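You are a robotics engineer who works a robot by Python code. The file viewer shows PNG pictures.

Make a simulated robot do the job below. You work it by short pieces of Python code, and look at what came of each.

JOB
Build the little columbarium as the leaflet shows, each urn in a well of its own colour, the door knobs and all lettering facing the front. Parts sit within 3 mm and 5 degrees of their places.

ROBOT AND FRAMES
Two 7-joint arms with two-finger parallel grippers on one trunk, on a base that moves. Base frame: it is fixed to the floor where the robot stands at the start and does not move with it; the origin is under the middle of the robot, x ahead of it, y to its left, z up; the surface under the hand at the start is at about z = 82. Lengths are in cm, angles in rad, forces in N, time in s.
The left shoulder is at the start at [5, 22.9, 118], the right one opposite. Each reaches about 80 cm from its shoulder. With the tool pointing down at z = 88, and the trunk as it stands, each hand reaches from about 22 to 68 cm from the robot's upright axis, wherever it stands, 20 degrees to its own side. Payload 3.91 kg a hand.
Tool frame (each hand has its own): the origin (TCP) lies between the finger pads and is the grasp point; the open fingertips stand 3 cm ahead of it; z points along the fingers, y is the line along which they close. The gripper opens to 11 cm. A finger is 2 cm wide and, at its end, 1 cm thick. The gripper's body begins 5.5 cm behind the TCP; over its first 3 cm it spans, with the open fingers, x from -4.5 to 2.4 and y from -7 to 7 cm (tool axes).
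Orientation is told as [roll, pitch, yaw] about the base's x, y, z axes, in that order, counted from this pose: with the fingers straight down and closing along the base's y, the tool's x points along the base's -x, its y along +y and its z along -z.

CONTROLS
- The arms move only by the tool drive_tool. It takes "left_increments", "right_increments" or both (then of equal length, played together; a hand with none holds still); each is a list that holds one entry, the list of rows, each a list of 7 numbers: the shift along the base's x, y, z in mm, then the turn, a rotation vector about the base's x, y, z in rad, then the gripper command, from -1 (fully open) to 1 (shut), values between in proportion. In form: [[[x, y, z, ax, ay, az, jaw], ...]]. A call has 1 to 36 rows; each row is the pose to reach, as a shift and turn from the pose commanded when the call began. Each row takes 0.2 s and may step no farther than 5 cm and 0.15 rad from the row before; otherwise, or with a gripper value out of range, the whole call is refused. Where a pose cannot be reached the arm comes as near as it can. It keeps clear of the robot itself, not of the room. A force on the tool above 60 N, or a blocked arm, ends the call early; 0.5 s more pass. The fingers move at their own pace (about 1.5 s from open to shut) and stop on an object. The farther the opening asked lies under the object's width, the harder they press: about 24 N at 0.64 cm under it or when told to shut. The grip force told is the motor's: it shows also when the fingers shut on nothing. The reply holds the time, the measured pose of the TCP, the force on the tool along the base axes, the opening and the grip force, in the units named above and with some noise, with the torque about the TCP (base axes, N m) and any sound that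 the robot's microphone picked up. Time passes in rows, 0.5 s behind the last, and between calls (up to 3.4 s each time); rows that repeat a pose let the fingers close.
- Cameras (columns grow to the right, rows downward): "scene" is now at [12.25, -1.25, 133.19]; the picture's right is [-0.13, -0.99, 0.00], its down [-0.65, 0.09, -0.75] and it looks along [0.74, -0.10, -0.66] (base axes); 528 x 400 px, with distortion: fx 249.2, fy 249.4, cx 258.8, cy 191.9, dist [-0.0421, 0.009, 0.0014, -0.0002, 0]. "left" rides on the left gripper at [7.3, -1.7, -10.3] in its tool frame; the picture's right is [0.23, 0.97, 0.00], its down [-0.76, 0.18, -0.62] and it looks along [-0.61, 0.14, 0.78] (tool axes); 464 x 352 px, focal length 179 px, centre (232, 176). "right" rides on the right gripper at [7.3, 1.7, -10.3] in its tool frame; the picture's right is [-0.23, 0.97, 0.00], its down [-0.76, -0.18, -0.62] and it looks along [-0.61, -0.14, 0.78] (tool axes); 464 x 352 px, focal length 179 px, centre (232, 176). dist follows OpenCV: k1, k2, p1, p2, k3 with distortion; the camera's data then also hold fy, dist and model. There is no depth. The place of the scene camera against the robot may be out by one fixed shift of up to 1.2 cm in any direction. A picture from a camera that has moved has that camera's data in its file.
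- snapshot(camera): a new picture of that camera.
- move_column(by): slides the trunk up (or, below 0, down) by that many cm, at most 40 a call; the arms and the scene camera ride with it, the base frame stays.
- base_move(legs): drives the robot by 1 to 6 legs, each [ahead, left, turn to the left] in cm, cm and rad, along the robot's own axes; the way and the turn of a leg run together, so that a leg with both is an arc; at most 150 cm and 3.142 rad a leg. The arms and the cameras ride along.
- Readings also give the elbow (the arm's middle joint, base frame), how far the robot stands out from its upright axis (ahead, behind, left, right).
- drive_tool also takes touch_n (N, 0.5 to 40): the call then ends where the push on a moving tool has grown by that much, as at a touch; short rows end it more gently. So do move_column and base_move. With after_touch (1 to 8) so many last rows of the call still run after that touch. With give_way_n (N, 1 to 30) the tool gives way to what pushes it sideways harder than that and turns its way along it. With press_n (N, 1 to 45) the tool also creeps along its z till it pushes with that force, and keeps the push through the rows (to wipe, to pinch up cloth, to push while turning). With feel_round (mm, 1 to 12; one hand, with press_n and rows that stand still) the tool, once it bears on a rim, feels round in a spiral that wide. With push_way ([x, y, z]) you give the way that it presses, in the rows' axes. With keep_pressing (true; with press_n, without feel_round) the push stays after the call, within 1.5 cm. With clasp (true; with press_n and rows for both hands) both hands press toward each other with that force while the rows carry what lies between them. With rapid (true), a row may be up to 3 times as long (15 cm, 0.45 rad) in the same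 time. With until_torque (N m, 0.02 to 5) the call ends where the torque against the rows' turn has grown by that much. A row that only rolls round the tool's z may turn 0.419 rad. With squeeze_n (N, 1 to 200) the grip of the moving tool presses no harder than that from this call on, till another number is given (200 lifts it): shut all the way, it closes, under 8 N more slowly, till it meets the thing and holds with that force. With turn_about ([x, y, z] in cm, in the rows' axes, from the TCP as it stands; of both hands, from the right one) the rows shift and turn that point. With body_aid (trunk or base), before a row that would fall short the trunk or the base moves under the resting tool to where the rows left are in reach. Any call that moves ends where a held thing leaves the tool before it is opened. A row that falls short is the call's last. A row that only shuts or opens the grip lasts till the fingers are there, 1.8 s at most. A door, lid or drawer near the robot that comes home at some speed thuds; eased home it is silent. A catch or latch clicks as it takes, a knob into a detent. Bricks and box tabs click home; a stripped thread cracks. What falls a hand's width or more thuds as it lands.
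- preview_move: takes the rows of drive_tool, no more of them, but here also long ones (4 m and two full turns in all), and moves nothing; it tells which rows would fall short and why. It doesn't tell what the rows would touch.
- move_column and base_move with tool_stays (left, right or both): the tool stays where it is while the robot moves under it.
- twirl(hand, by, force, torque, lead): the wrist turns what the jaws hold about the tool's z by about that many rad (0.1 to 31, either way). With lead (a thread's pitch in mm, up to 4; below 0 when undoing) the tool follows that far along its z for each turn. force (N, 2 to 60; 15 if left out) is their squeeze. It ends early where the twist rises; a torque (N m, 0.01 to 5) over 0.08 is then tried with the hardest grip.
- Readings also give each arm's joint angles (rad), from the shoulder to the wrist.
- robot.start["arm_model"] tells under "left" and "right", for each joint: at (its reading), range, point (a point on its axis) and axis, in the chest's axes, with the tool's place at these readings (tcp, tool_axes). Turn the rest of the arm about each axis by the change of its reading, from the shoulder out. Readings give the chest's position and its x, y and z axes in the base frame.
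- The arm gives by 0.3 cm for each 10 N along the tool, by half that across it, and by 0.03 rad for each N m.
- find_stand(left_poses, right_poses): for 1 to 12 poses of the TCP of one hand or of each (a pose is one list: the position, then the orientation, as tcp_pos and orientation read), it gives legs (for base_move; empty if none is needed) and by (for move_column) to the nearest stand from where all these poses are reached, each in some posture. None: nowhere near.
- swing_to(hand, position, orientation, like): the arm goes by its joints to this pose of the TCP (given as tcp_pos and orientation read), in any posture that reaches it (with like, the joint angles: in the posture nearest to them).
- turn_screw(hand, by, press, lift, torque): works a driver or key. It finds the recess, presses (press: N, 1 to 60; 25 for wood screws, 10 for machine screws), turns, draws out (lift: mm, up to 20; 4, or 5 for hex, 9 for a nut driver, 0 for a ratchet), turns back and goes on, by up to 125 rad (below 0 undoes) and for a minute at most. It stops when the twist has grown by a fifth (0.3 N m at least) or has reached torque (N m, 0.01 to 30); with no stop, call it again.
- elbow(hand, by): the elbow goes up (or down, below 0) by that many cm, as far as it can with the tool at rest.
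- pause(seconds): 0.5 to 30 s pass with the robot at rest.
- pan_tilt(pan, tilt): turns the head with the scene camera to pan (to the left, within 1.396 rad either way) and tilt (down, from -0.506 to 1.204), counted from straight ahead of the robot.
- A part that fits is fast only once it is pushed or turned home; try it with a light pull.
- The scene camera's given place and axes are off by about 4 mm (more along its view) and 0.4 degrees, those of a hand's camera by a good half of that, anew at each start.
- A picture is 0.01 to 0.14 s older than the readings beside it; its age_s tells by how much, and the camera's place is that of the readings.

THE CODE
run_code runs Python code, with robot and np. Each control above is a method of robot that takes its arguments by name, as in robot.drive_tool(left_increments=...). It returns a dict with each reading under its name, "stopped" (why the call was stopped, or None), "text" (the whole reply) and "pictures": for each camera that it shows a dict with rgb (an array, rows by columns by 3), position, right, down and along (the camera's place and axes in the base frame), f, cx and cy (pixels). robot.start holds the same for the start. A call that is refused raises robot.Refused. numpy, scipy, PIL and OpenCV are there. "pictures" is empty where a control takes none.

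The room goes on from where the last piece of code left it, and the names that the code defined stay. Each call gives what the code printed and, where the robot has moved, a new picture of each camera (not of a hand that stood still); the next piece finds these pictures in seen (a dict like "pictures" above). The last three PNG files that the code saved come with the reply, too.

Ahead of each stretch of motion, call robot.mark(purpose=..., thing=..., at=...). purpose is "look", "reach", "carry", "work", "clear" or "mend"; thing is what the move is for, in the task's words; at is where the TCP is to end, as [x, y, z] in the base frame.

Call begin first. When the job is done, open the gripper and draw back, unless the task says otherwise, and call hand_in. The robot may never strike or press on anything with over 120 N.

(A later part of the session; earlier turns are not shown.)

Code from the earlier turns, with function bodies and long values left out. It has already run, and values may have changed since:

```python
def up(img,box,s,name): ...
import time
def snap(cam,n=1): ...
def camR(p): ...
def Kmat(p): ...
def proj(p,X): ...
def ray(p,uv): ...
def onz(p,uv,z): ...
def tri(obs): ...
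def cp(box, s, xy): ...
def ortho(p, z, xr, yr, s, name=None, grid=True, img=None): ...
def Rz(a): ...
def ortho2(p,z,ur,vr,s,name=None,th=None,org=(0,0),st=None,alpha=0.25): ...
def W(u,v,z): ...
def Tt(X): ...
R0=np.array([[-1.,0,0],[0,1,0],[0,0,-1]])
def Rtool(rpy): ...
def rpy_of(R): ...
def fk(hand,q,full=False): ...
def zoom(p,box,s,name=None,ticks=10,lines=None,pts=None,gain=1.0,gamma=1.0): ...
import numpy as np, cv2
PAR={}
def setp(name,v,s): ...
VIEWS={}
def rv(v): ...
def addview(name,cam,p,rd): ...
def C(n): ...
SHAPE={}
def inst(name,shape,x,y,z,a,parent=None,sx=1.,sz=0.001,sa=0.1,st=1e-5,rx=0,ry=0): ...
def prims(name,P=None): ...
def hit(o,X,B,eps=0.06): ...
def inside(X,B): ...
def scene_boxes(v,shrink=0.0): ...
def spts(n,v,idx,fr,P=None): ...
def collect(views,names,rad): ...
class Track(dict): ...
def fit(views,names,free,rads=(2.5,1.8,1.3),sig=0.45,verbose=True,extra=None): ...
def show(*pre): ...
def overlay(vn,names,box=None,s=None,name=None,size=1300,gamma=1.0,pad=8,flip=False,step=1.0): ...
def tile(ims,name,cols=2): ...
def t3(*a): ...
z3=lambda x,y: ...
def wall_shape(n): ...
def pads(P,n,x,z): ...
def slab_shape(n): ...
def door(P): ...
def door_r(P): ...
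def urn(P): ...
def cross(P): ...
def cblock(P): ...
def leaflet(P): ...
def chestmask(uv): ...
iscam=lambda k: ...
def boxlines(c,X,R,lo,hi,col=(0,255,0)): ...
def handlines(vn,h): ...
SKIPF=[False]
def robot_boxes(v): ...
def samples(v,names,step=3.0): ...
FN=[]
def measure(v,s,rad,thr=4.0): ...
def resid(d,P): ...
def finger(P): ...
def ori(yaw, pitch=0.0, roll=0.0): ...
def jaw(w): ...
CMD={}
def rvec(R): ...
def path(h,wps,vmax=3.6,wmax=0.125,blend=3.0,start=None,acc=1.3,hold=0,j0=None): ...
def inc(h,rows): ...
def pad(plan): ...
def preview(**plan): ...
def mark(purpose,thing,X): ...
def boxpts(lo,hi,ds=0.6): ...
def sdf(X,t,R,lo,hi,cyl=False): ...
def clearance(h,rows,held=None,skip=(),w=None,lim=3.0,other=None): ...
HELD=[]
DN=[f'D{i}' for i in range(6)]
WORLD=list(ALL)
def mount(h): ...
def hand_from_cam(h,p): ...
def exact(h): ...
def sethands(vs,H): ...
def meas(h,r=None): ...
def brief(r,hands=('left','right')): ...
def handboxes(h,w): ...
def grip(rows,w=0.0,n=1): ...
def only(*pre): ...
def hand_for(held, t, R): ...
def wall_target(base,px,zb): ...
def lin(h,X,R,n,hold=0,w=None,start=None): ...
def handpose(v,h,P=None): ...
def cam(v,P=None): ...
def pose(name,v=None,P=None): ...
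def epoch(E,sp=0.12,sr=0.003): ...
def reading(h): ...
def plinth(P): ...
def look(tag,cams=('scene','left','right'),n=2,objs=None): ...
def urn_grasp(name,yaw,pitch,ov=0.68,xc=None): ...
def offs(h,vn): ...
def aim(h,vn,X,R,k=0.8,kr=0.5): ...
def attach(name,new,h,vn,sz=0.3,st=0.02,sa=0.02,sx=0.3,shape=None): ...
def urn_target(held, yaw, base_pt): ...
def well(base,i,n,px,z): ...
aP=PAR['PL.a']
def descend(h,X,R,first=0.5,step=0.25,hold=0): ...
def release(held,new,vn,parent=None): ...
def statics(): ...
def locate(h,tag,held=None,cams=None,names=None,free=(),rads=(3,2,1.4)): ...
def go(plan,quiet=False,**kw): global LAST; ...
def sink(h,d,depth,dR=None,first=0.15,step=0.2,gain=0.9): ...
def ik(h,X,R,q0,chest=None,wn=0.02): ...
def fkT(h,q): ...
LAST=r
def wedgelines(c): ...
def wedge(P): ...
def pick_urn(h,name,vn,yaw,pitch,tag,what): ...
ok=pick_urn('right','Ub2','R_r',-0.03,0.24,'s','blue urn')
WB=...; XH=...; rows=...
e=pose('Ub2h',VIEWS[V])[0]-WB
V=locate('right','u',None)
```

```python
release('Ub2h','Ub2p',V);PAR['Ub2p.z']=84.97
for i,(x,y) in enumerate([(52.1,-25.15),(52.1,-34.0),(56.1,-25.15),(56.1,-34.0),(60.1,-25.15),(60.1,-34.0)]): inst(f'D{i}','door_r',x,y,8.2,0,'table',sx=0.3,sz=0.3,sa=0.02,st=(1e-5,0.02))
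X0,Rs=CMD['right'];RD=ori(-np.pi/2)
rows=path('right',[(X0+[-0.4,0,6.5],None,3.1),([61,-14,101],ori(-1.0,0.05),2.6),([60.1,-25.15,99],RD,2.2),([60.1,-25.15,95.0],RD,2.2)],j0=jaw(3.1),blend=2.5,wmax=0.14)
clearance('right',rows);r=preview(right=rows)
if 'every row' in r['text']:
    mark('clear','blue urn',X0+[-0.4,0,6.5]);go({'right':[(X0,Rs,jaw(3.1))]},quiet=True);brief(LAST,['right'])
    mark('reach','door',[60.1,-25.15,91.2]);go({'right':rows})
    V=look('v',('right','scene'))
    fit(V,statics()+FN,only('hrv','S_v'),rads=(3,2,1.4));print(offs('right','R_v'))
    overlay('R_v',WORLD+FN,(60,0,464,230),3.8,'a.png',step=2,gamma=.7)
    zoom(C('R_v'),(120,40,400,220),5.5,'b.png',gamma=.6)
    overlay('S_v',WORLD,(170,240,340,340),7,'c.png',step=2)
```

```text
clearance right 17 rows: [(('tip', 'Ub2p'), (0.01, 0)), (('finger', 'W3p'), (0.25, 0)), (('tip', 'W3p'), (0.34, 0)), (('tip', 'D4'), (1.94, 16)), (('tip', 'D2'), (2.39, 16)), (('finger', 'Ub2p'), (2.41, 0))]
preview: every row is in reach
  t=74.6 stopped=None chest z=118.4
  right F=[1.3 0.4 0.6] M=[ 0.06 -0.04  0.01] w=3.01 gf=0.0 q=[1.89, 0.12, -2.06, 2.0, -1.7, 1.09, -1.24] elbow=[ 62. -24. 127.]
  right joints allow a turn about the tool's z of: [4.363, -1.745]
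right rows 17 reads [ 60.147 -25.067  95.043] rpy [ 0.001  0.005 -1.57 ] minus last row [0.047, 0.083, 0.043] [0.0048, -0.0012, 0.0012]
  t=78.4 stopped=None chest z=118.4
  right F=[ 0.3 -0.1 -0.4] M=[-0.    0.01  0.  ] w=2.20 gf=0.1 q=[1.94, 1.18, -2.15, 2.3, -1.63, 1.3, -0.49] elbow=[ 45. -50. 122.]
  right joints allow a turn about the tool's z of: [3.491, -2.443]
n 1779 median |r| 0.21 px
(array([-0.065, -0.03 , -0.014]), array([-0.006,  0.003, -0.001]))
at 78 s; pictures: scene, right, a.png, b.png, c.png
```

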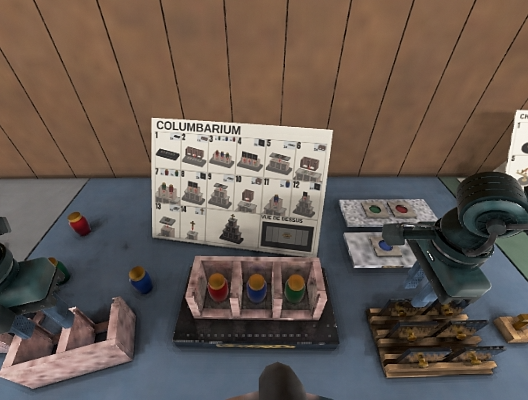

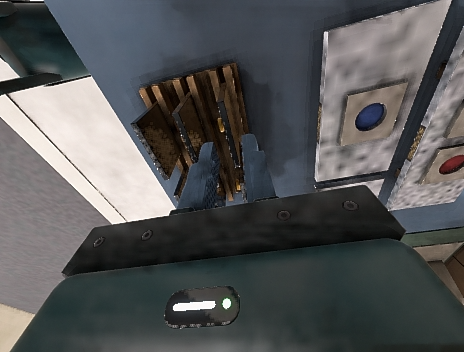

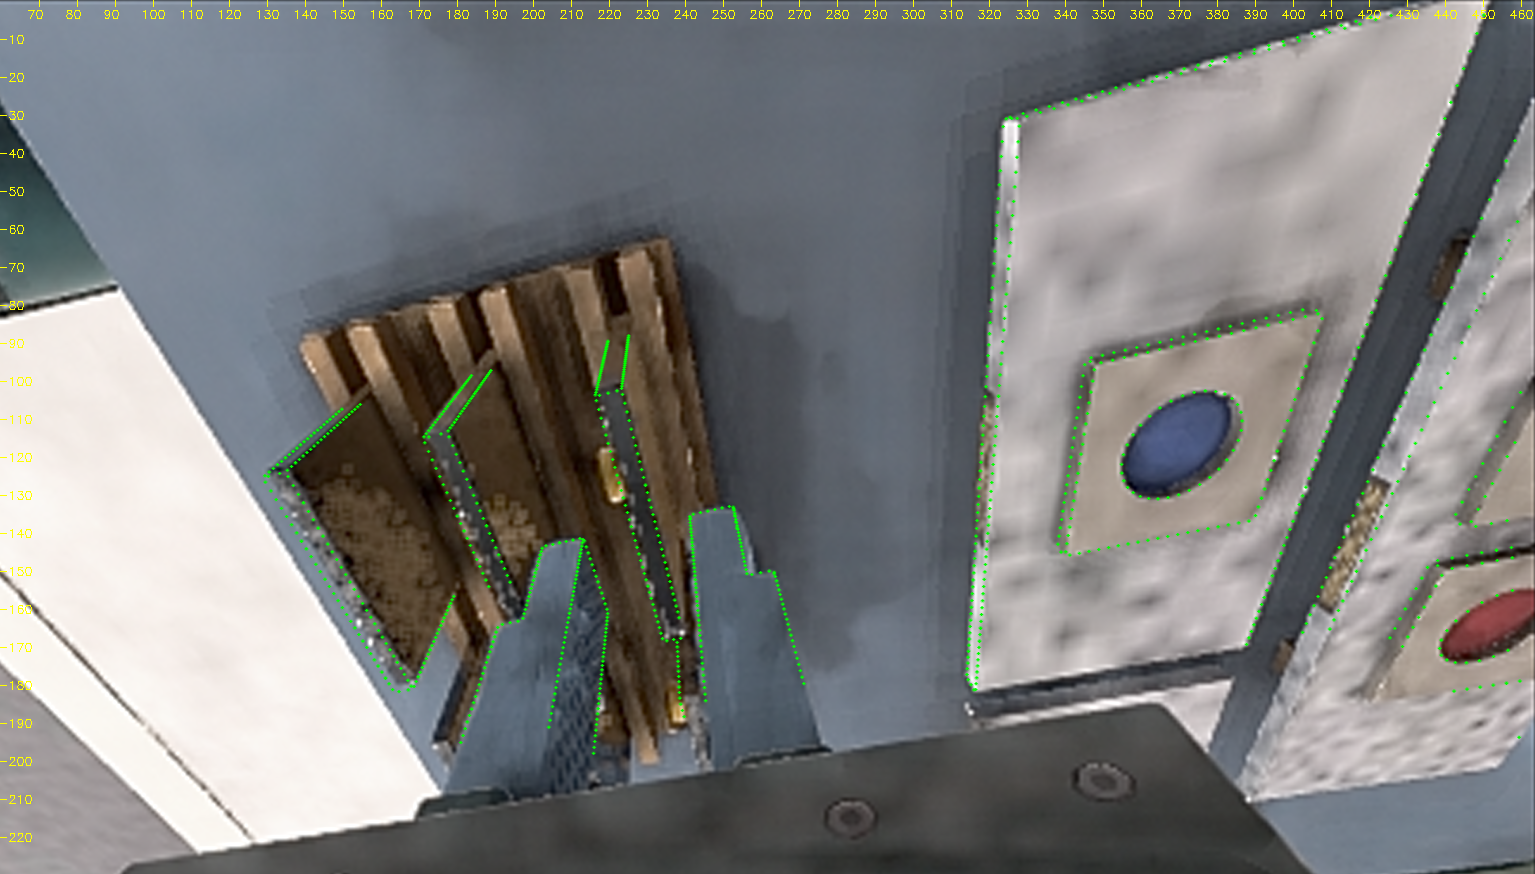

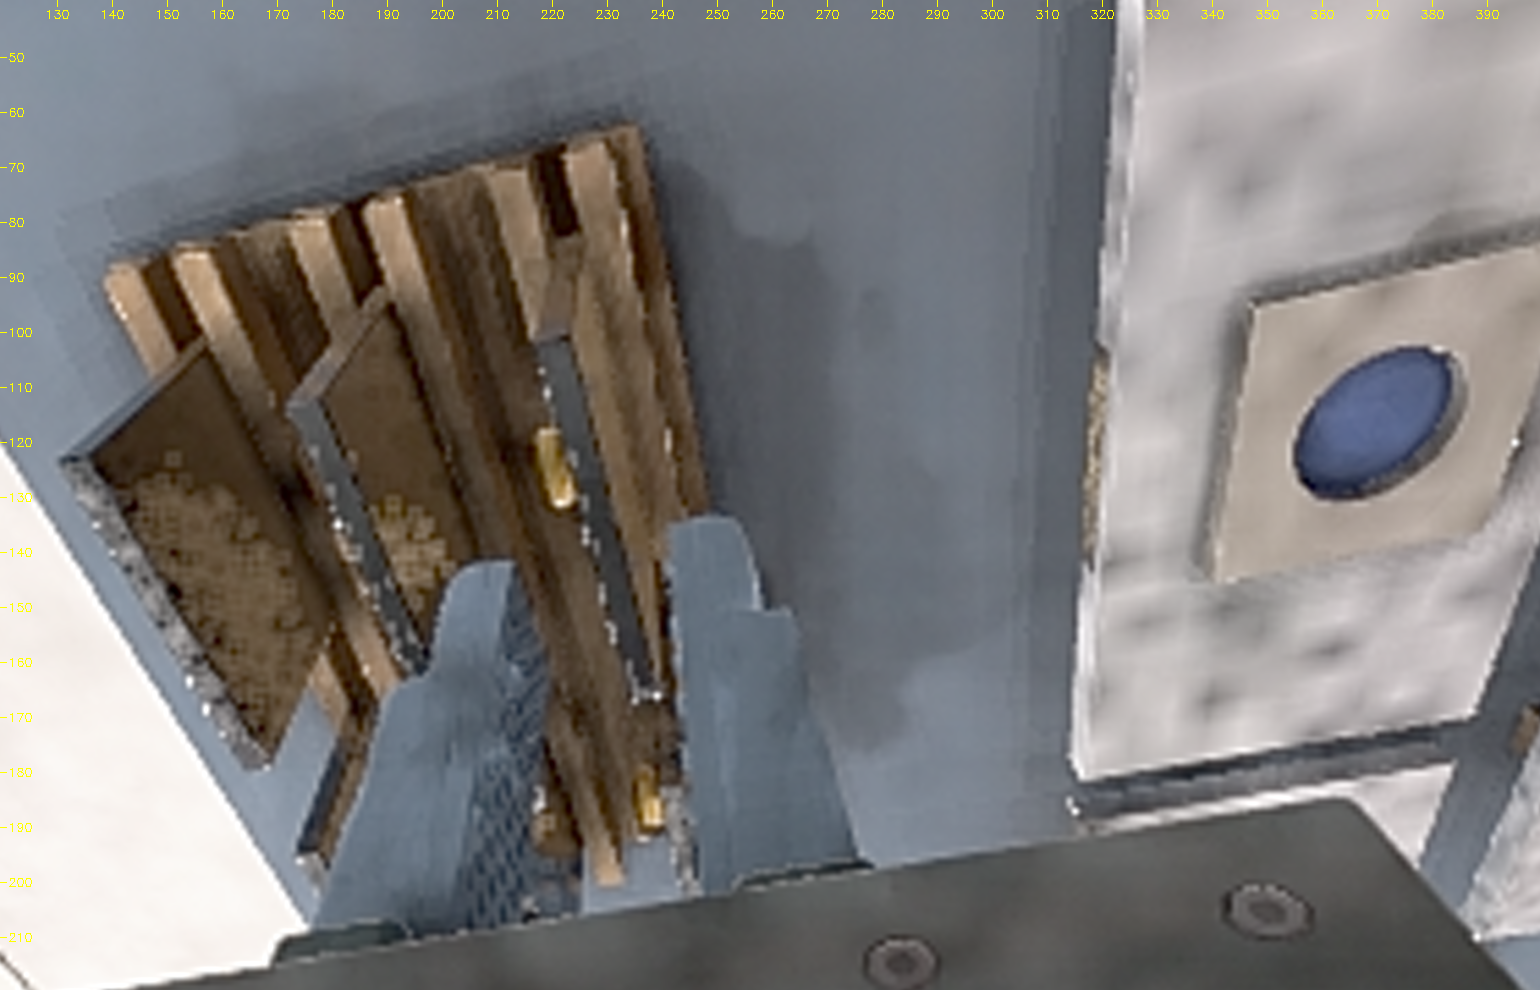

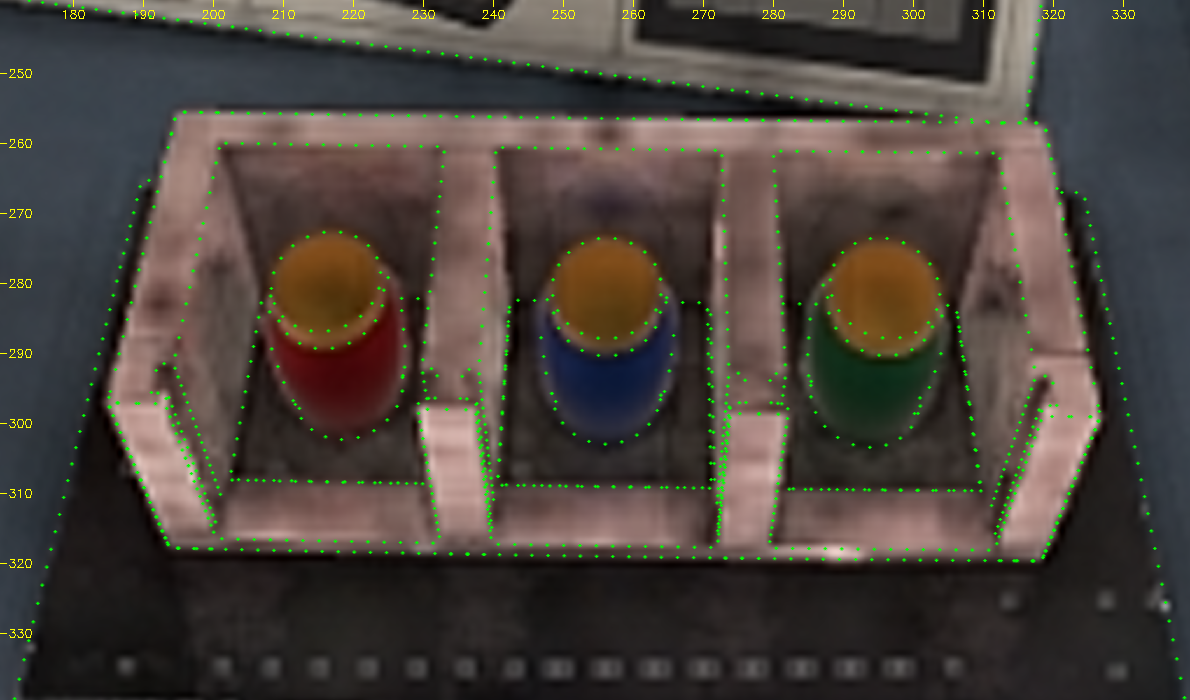

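```python
setp('dr.top',8.0,0.4)
def door_r(P):
    z=P['dr.top'];return [(k,(lo[0],lo[1],lo[2]+z),(hi[0],hi[1],hi[2]+z)) for k,lo,hi in door(P)+[('occ',(-1.7,-4.5,-8),(1.7,4.5,-5.4))]]
SHAPE['door_r']=door_r
for i,(x,y) in enumerate([(52.1,-25.15),(52.1,-34.0),(56.1,-25.15),(56.1,-34.0),(60.1,-25.15),(60.1,-34.0)]): inst(f'D{i}','door_r',x,y,0,0,'table',sx=0.3,sz=1e-4,sa=0.01,st=(1e-5,1e-5))
t=time.time()
VN=['S0','S1','R0','S2','S3','R2','R_c','R_q','S_q','R_r','R_t','R_v','S_v','S_p']
fit(VN,DN+['PL','W3p','S1','S2','S3','Ub2','Ub2h','Ur2p','Ug1p']+FN,lambda k:only('dr','sl','S1','S2','S3','right','hrv','hrq','hrr','hrt','hr2','hr0','hrc','S_v','S_q','S_p',*DN)(k) or k=='pad.h',rads=(2.5,2,1.4));print(time.time()-t)
show('dr','sl','pad','right','S1','S2','S3',*DN);print(offs('right','R_v'))
overlay('R_v',WORLD+FN,(120,70,280,215),8,'a.png',step=2,gamma=.7)
tile([overlay('S_p',DN,(365,285,528,375),5,step=2),overlay('S0',DN,(335,190,480,255),5.5,gamma=.7,step=2),overlay('R2',DN,(120,0,270,80),5.4,step=2),overlay('R0',DN,(95,110,245,185),5.4,gamma=.7,step=2)],'b.png')
```

```text
n 13881 median |r| 0.20 px
40.57039523124695
dr W=6.671(0.012) T=0.604(0.005) top=8.070(0.017)
sl D=9.384(0.007) T=0.889(0.010) e=1.408(0.012) px=0.294(0.007) bw=3.225(0.018) bh=1.657(0.017) hw=1.133(0.039) bx=0.302(0.014)
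pad w=5.879(0.012) d=5.485(0.013) h=0.540(0.011) r=1.560(0.004) wx=0.0053(0.0204)
right r0=-0.0022(0.0008) p0=0.231(0.009) r1=0.0019(0.0006) p1=-0.0275(0.0128) r2=0.0002(0.0005) p2=-0.0442(0.0073) bias=0.187(0.023)
S1 dr0=-0.0005(0.0005) dp0=0.0666(0.0233) dr1=-0.0003(0.0004) dp1=-0.0574(0.0288) dr2=-0.0013(0.0004) dp2=-0.150(0.027) x=74.845(0.017) y=-43.334(0.020) z=3.505(0.020) a=0.0002(0.0019)
S2 dr0=0.0002(0.0005) dp0=-0.0265(0.0235) dr1=0.0002(0.0004) dp1=-0.0329(0.0277) dr2=-0.0002(0.0003) dp2=-0.176(0.021) x=74.847(0.011) y=-28.079(0.010) z=3.538(0.015) a=-0.0007(0.0008)
S3 dr0=-0.0010(0.0005) dp0=-0.0229(0.0237) dr1=-0.0001(0.0004) dp1=0.0274(0.0292) dr2=-0.0006(0.0003) dp2=0.0015(0.0193) x=86.865(0.016) y=-33.588(0.011) z=3.548(0.017) a=0.0005(0.0007)
D0 x=52.110(0.010) y=-25.116(0.016) z=0.0000(0.0500) a=-0.0027(0.0021) ry=0.0000(0.0125)
D1 x=52.086(0.011) y=-34.069(0.022) z=0.0000(0.0466) a=0.0007(0.0022) ry=0.0000(0.0070)
D2 x=56.119(0.010) y=-25.106(0.016) z=0.0000(0.0531) a=0.0018(0.0028) ry=0.0000(0.0092)
D3 x=56.098(0.010) y=-34.094(0.018) z=0.0000(0.0312) a=0.0040(0.0019) ry=0.0000(0.0060)
D4 x=60.142(0.010) y=-25.097(0.016) z=0.0000(0.0384) a=0.0031(0.0024) ry=0.0000(0.0096)
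D5 x=60.115(0.012) y=-34.097(0.020) z=0.0000(0.0408) a=0.0013(0.0023) ry=0.0000(0.0082)
(array([-0.052, -0.023, -0.045]), array([-0.004,  0.003, -0.003]))
at 78 s; pictures: a.png, b.png
```

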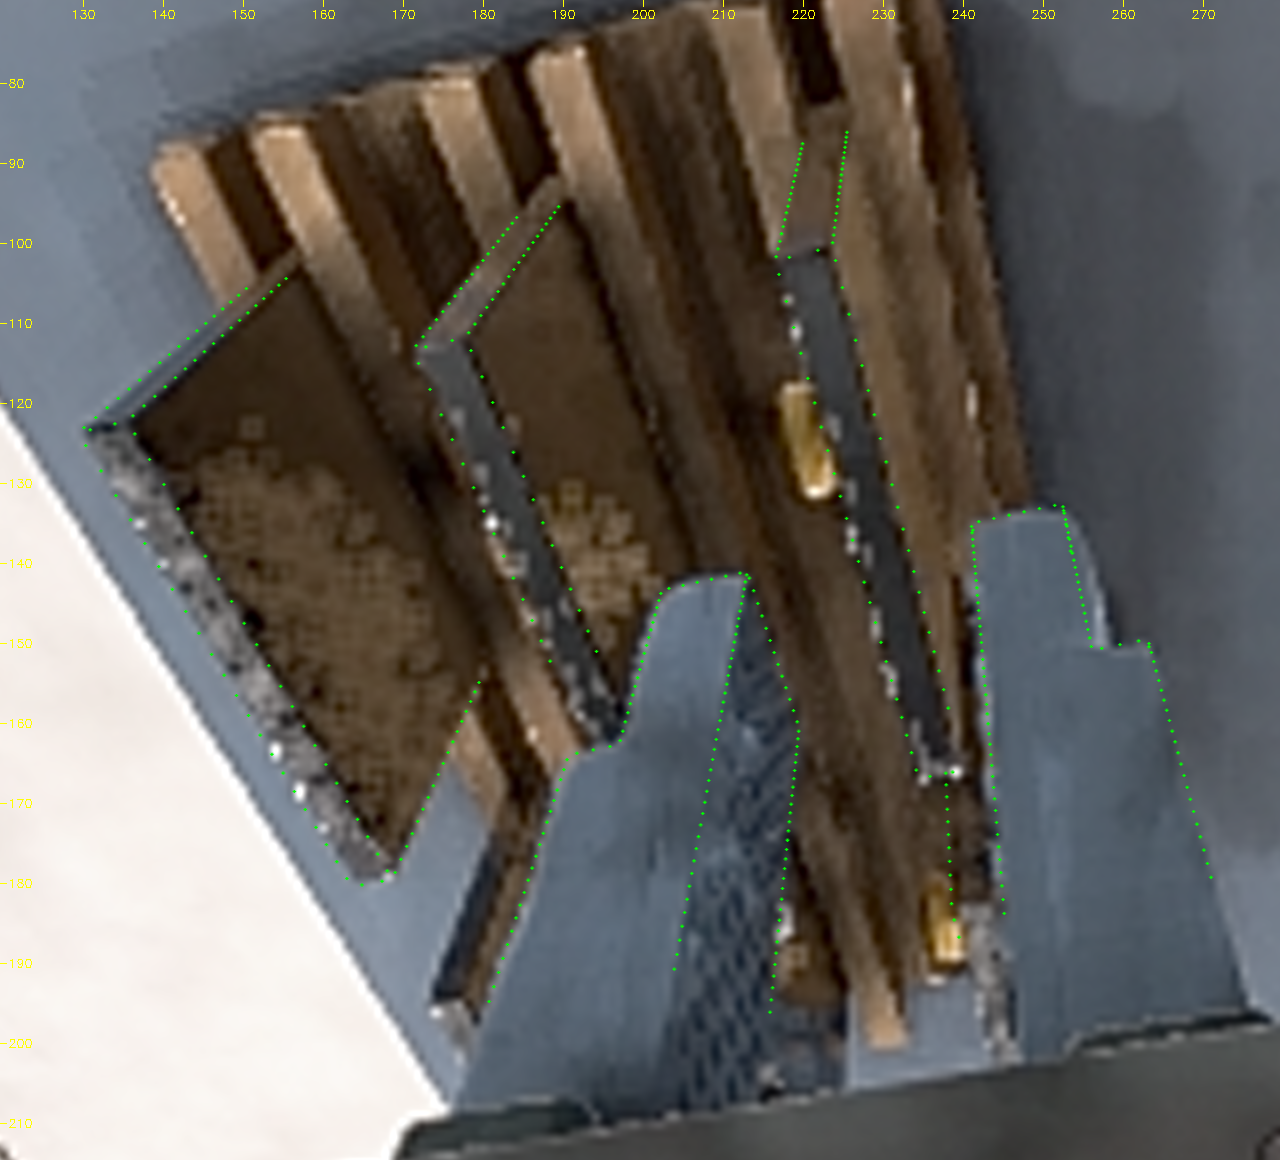

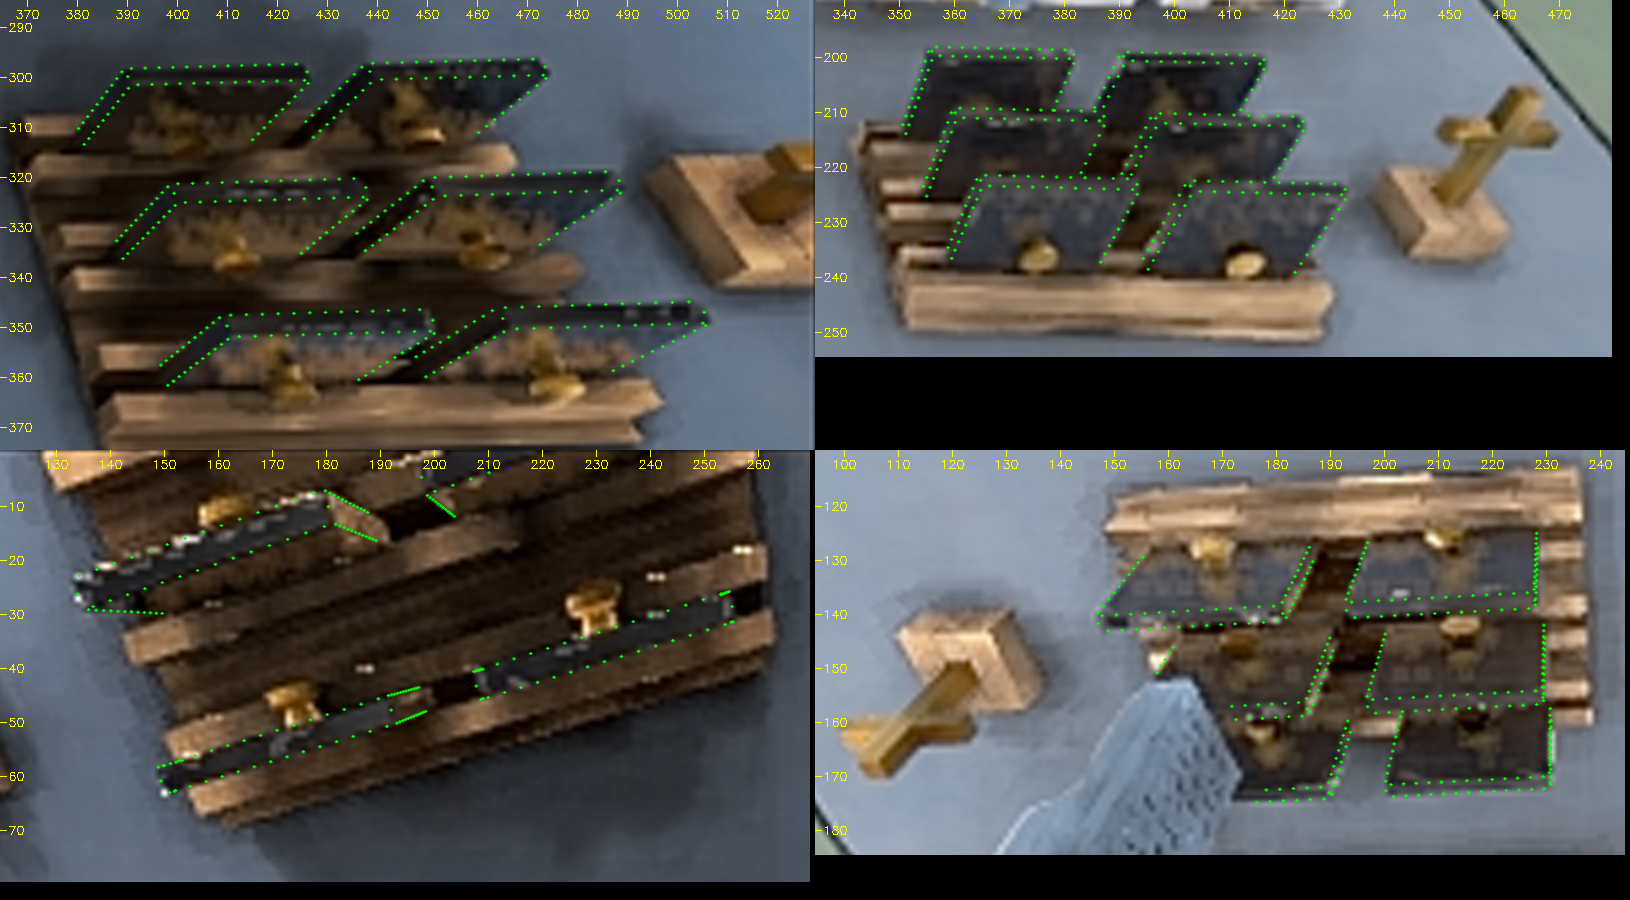

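```python
setp('dr.H',7.6,0.3)
def door(P):
    return [('box',(-P['dr.T']/2,-P['dr.W']/2,-P['dr.H']),(P['dr.T']/2,P['dr.W']/2,0)),('occ',(-1.7,-0.85,-4.9),(-0.3,0.85,-3.1))]
SHAPE['door']=door
def attach_door(name,h,vn):
    X,R,_=handpose(VIEWS[vn],h);Rh=R@R0;t,Ro=pose(name);t=t+[0,0,PAR['dr.top']];tl=Rh.T@(t-X);Rl=Rh.T@Ro
    a=np.arctan2(Rl[1,0],Rl[0,0]);r=rvec(Rz(-a)@Rl)
    inst(name+'h','door',tl[0],0,tl[2],np.pi/2,parent=h,sx=(0.08,0.03),sz=0.04,sa=0.004,st=(0.01,0.004),rx=r[0],ry=0)
    WORLD.remove(name);HELD.append(name+'h');VIEWS[vn]['objs'].pop(name,None);VIEWS[vn]['objs'][name+'h']=0;print('expected in hand',tl,a,r)
def statics(): return [n for n in WORLD if n not in('LF','LW','CR','CB')]
def pick_door(name,vn,tag):
    t,_=pose(name);G=t+[0,0,PAR['dr.top']+1.0];Gc,Rc=aim('right',vn,G,ori(-np.pi/2+PAR[name+'.a']),k=0.7)
    rows=path('right',[(Gc,Rc,1.8)],vmax=1.6,acc=0.9)
    r=preview(right=rows)
    if 'every row' not in r['text']: return False
    mark('reach','door',G);go({'right':grip(rows,0,1)})
    V=look(tag,('right','scene'))
    fit(V,statics()+FN,only('hr'+tag,'S_'+tag),rads=(2.5,2,1.4),verbose=False);print(offs('right',V[0]))
    attach_door(name,'right',V[0])
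    return 0.3<LAST['right_grip_width']<0.8
ok=pick_door('D4','R_v','w')
overlay('R_w',WORLD+HELD+FN,(150,70,290,215),8,'a.png',step=2,gamma=.7)
def slot(wall,i,n):
    # pose of the middle of a door's top edge when its bottom is level with the wall's top
    t,R=pose(wall);return t+R@np.array([-PAR['w.D']/2+PAR['w.lip']+PAR['w.gw']/2,-(i-(n-1)/2)*PAR['w.p'],PAR['w.H']+PAR['dr.H']]),R
tD,RDo=slot('W3p',0,3);XH,RH=hand_for('D4h',tD,RDo);print(tD,XH,rpy_of(RH))
X0,Rs=CMD['right']
rows=path('right',[(X0+[0,0,9],None),([60,-15,XH[2]+3],None),(XH+[0,-1,3],RH),(XH+[0,0,0.8],RH)],vmax=3.4,acc=1.1,blend=2.0)
clearance('right',rows,'D4h',w=0.6);r=preview(right=rows)
```

```text
preview: every row is in reach
right rows 6 reads [ 60.119 -25.176  91.058] rpy [ 0.002  0.005 -1.57 ] minus last row [0.013, -0.064, 0.007] [0.0068, -0.0031, -0.0002]
  t=80.1 stopped=None chest z=118.4
  right F=[ 0.4  0.6 -0.3] M=[ 0.   -0.01  0.  ] w=0.55 gf=23.6 q=[1.84, 1.15, -2.19, 2.27, -1.74, 1.21, -0.46] elbow=[ 46. -49. 121.]
  right joints allow a turn about the tool's z of: [3.491, -2.443]
(array([-0.014, -0.019, -0.01 ]), array([-0.005,  0.002, -0.002]))
expected in hand [ 0.006  0.022 -0.979] 1.5699294205208694 [-0.003  0.001  0.   ]
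[ 60.039   9.705 101.03 ] [ 60.039   9.707 102.009] [-0.     0.005 -1.592]
clearance right 17 rows: [(('held', 'W3p'), (0.8, 16)), (('held', 'table'), (0.97, 0)), (('held', 'D5'), (1.1, 1)), (('held', 'D2'), (1.97, 0)), (('finger', 'D2'), (2.23, 0)), (('held', 'D3'), (2.29, 0)), (('tip', 'D2'), (2.38, 0))]
preview: every row is in reach
at 80 s; pictures: scene, right, a.png
```

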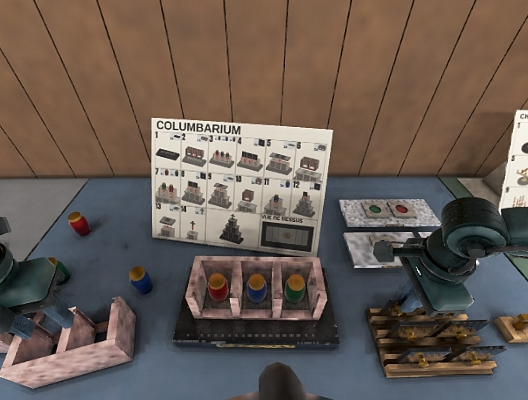

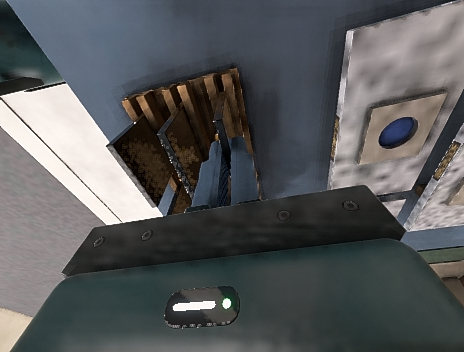

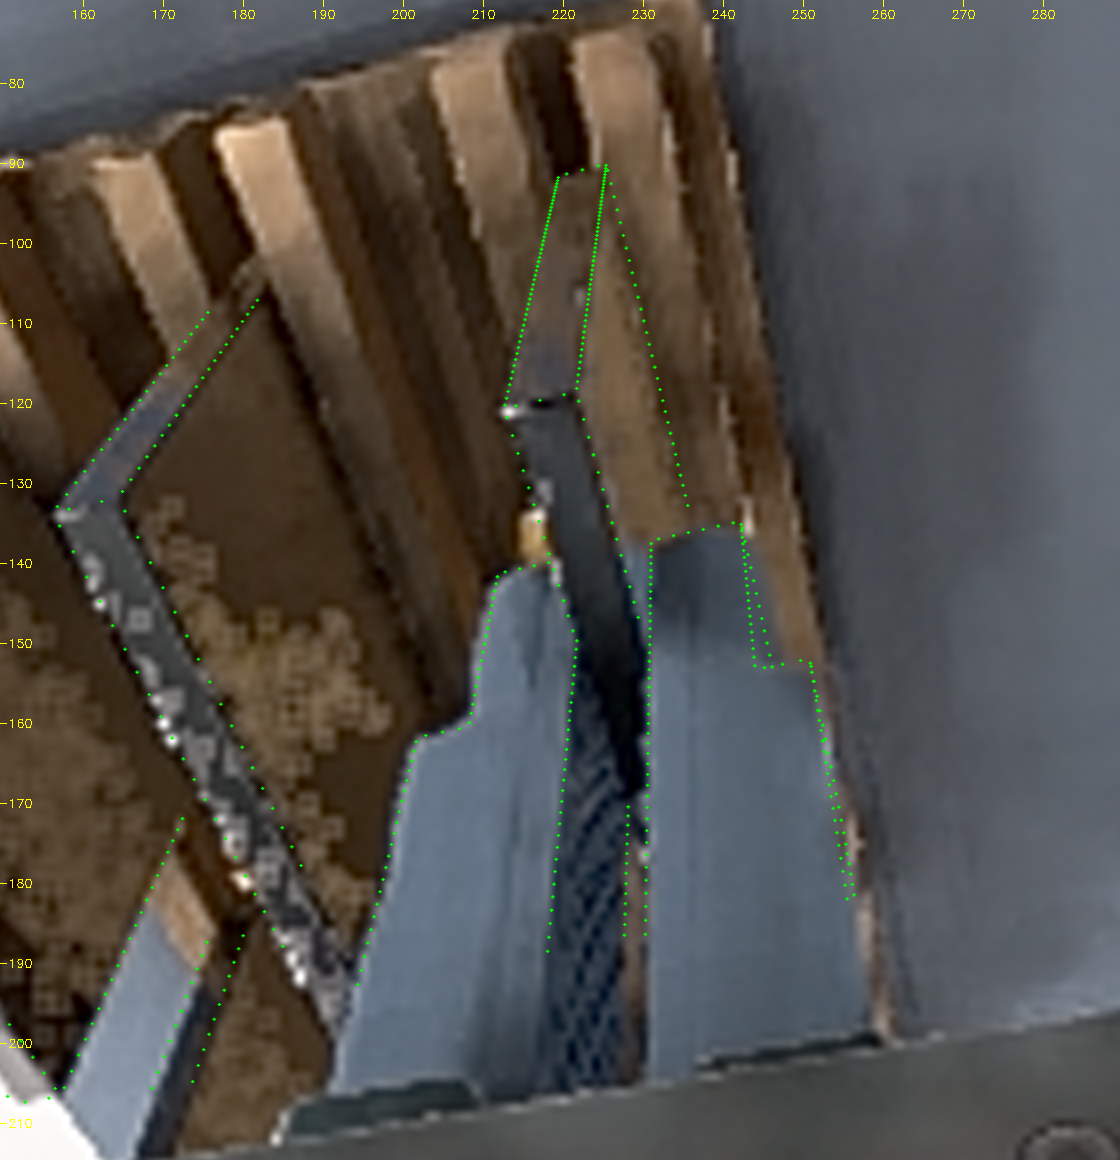

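```python
mark('carry','door',XH-[0,0,7.7]);go({'right':rows})
V=look('x',('right','scene','left'))
fit(V,statics()+FN,only('hrx','hlx','S_x'),rads=(2.5,2,1.4));print(offs('right','R_x'))
overlay('R_x',WORLD+HELD+FN,(160,50,300,200),8,'a.png',step=2,gamma=.7)
overlay('S_x',WORLD+HELD,(160,200,300,340),8,'b.png',step=2,gamma=.7)
overlay('L_x',WORLD+HELD,(330,100,464,280),6,'c.png',step=2,gamma=.7)
```

```text
right rows 17 reads [ 60.203   9.749 102.787] rpy [-0.002  0.005 -1.594] minus last row [0.164, 0.042, -0.022] [0.0005, 0.0016, -0.0017]
  t=83.9 stopped=None chest z=118.4
  right F=[ 0.3  0.1 -0.9] M=[-0.04  0.    0.03] w=0.52 gf=23.4 q=[1.96, -0.02, -1.8, 1.75, -1.22, 1.28, 0.12] elbow=[ 61. -19. 130.]
  right joints allow a turn about the tool's z of: [3.491, -3.142]
n 3275 median |r| 0.21 px
(array([ 0.02 , -0.135, -0.062]), array([-0.   ,  0.   , -0.001]))
at 84 s; pictures: scene, right, a.png, b.png, c.png
```

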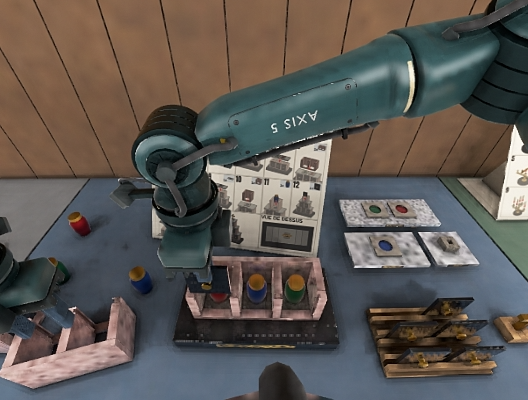

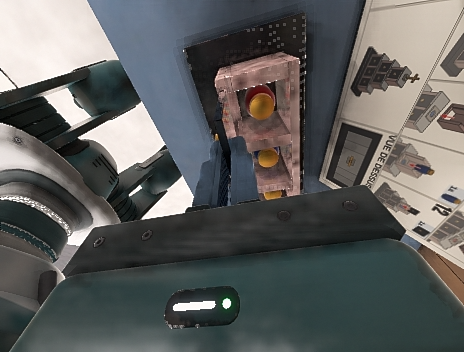

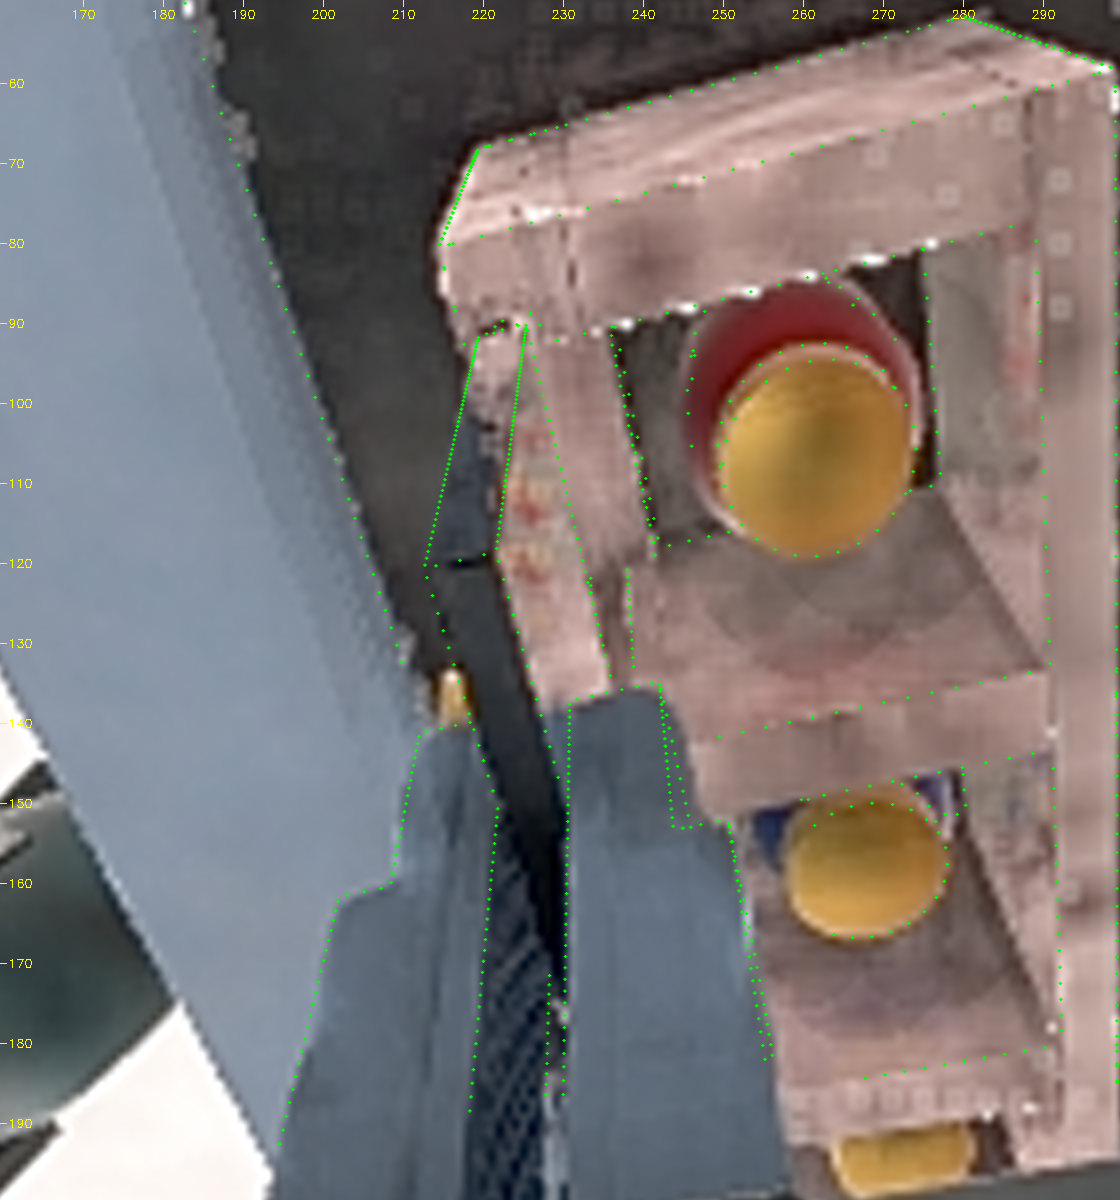

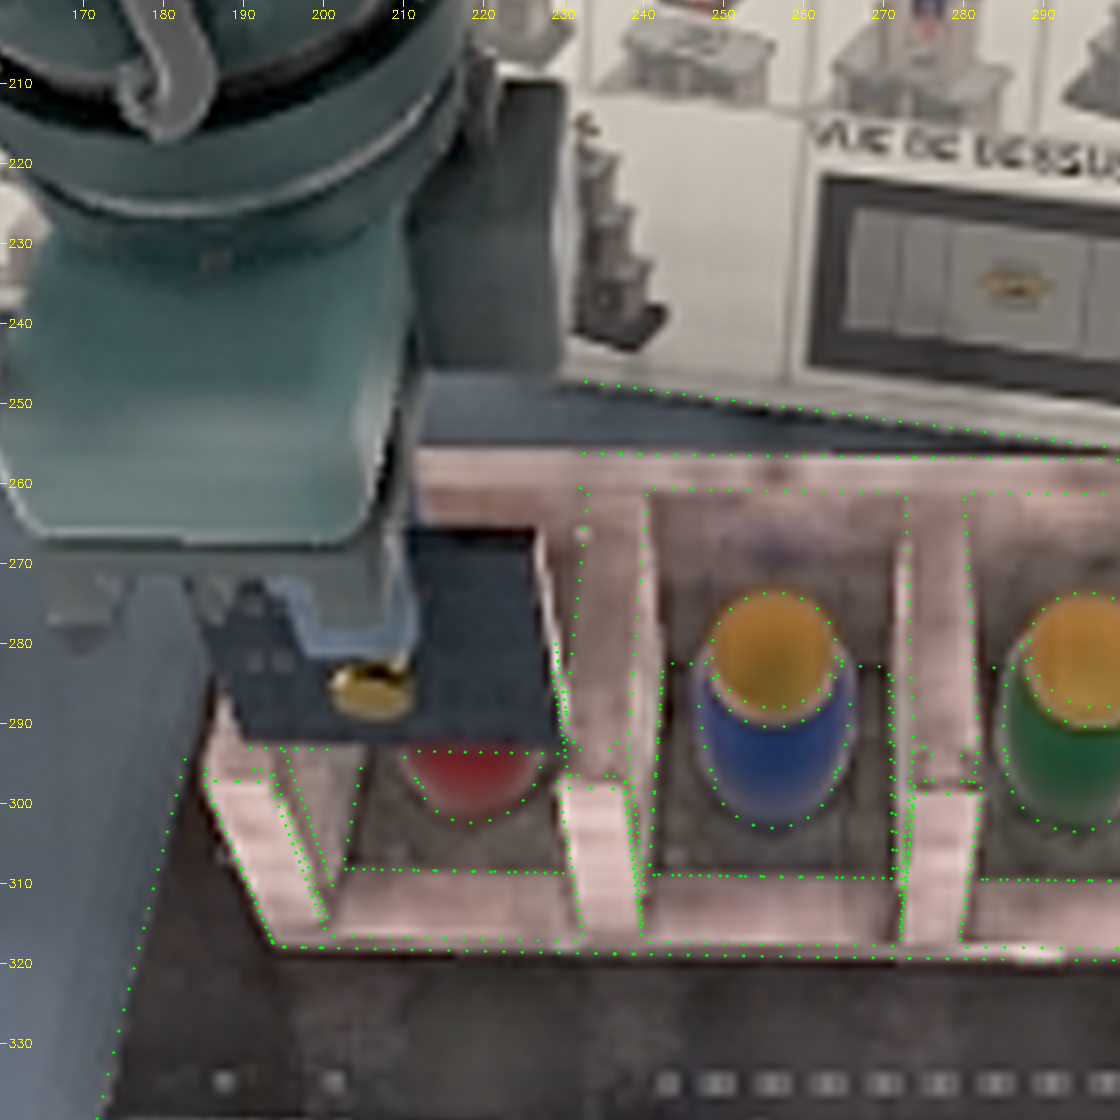

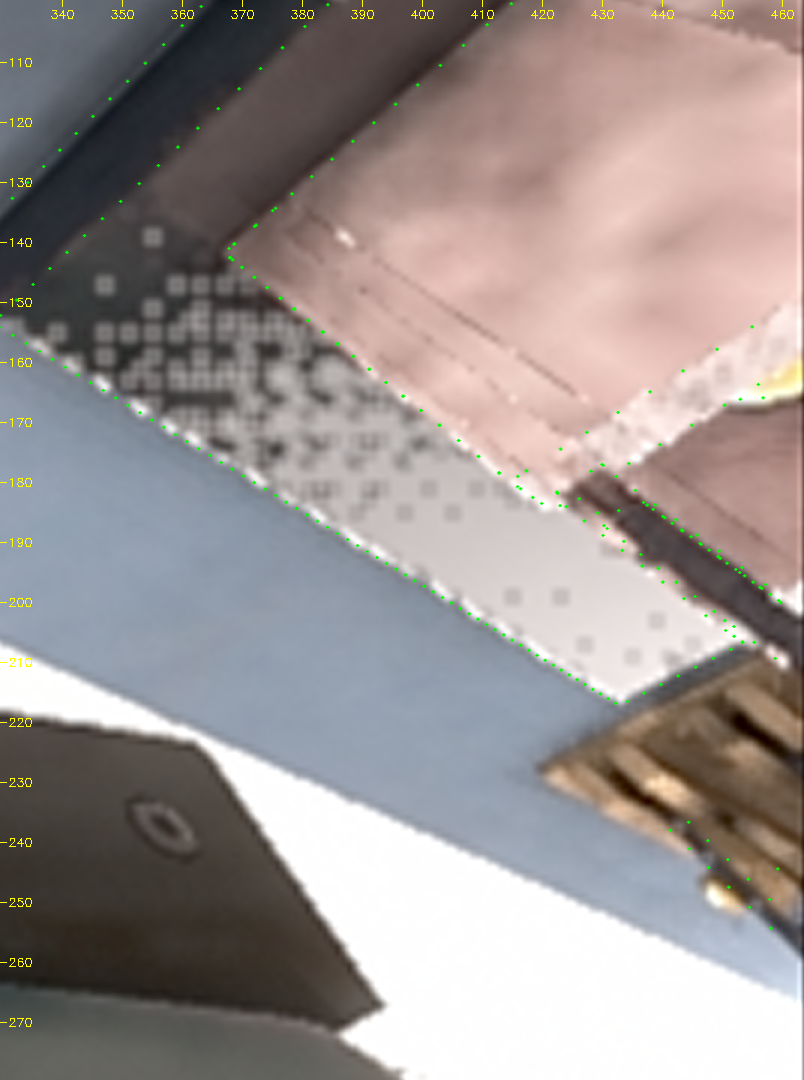

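```python
def robot_boxes(v):
    B=[]
    for h in v['hands']:
        X,R,w=handpose(v,h)
        if not SKIPF[0]:
            for s in (-1,1):
                a,b=sorted([s*(w/2-0.1),s*(w/2+1.15)]); B.append((X,R,np.array([-1.12,a,0.0]),np.array([1.12,b,3.12])))
                a,b=sorted([s*(w/2-0.1),s*(w/2+1.7)]); B.append((X,R,np.array([-1.25,a,-6]),np.array([1.25,b,0.6])))
        yb=max(6.1,w/2+1.8)
        B.append((X,R,np.array([-3.2,-yb,-10]),np.array([2.55,yb,-5.35])))
        if v['cam']!=h:
            cy=-2 if h=='left' else 2
            B.append((X,R,np.array([-4.2,-4.2,-24]),np.array([4.2,4.2,-9.5]))); B.append((X,R,np.array([2,cy-2,-14.5]),np.array([10.2,cy+2,-9.0])))
            _,_,pts,_=fk(h,v['q'][h],True); pts=v['chest'][0]+pts@v['chest'][1].T
            for a,b in ((pts[3],pts[5]),(pts[2],pts[3])):
                d=b-a;L=np.linalg.norm(d);d=d/L;e=np.cross(d,[0.1,0.2,1]);e/=np.linalg.norm(e)
                B.append((a,np.array([e,np.cross(d,e),d]).T,np.array([-5,-5,-3]),np.array([5,5,L+4])))
    return B
setp('dr.H',7.15,0.3)
VIEWS['R_x']['objs']['D4h']=0.5
fit(['R_x','S_x'],statics()+FN+['D4h'],lambda k:only('hrx','S_x','D4h')(k) or k=='dr.H',rads=(2,1.4));show('dr','D4h')
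def door_err(held,vn,wall,i,n):
    t,R=pose(held,VIEWS[vn]);tw,Rw=slot(wall,i,n);b=t-R[:,2]*PAR['dr.H'];bw=tw-Rw[:,2]*PAR['dr.H']
    return b-bw,rvec(R@Rw.T)
print(door_err('D4h','R_x','W3p',0,3),offs('right','R_x'))
tile([overlay('R_x',WORLD+HELD,(205,72,245,128),16,step=2,gamma=.7),zoom(C('R_x'),(205,72,245,128),16,gamma=.7)],'a.png')
overlay('S_x',WORLD+HELD,(175,255,250,320),14,'b.png',step=2,gamma=.7)
```

```text
n 2446 median |r| 0.21 px
dr W=6.671(0.012) H=7.369(0.076) T=0.604(0.005) top=8.070(0.017)
D4h x=0.0153(0.0348) y=-0.0007(0.0139) z=-0.995(0.033) a=1.570(0.003) rx=-0.0037(0.0066) ry=0.0010(0.0029)
(array([-0.023,  0.125,  1.07 ]), array([0.   , 0.001, 0.001])) (array([ 0.014, -0.133, -0.055]), array([-0.   , -0.   , -0.001]))
at 84 s; pictures: a.png, b.png
```

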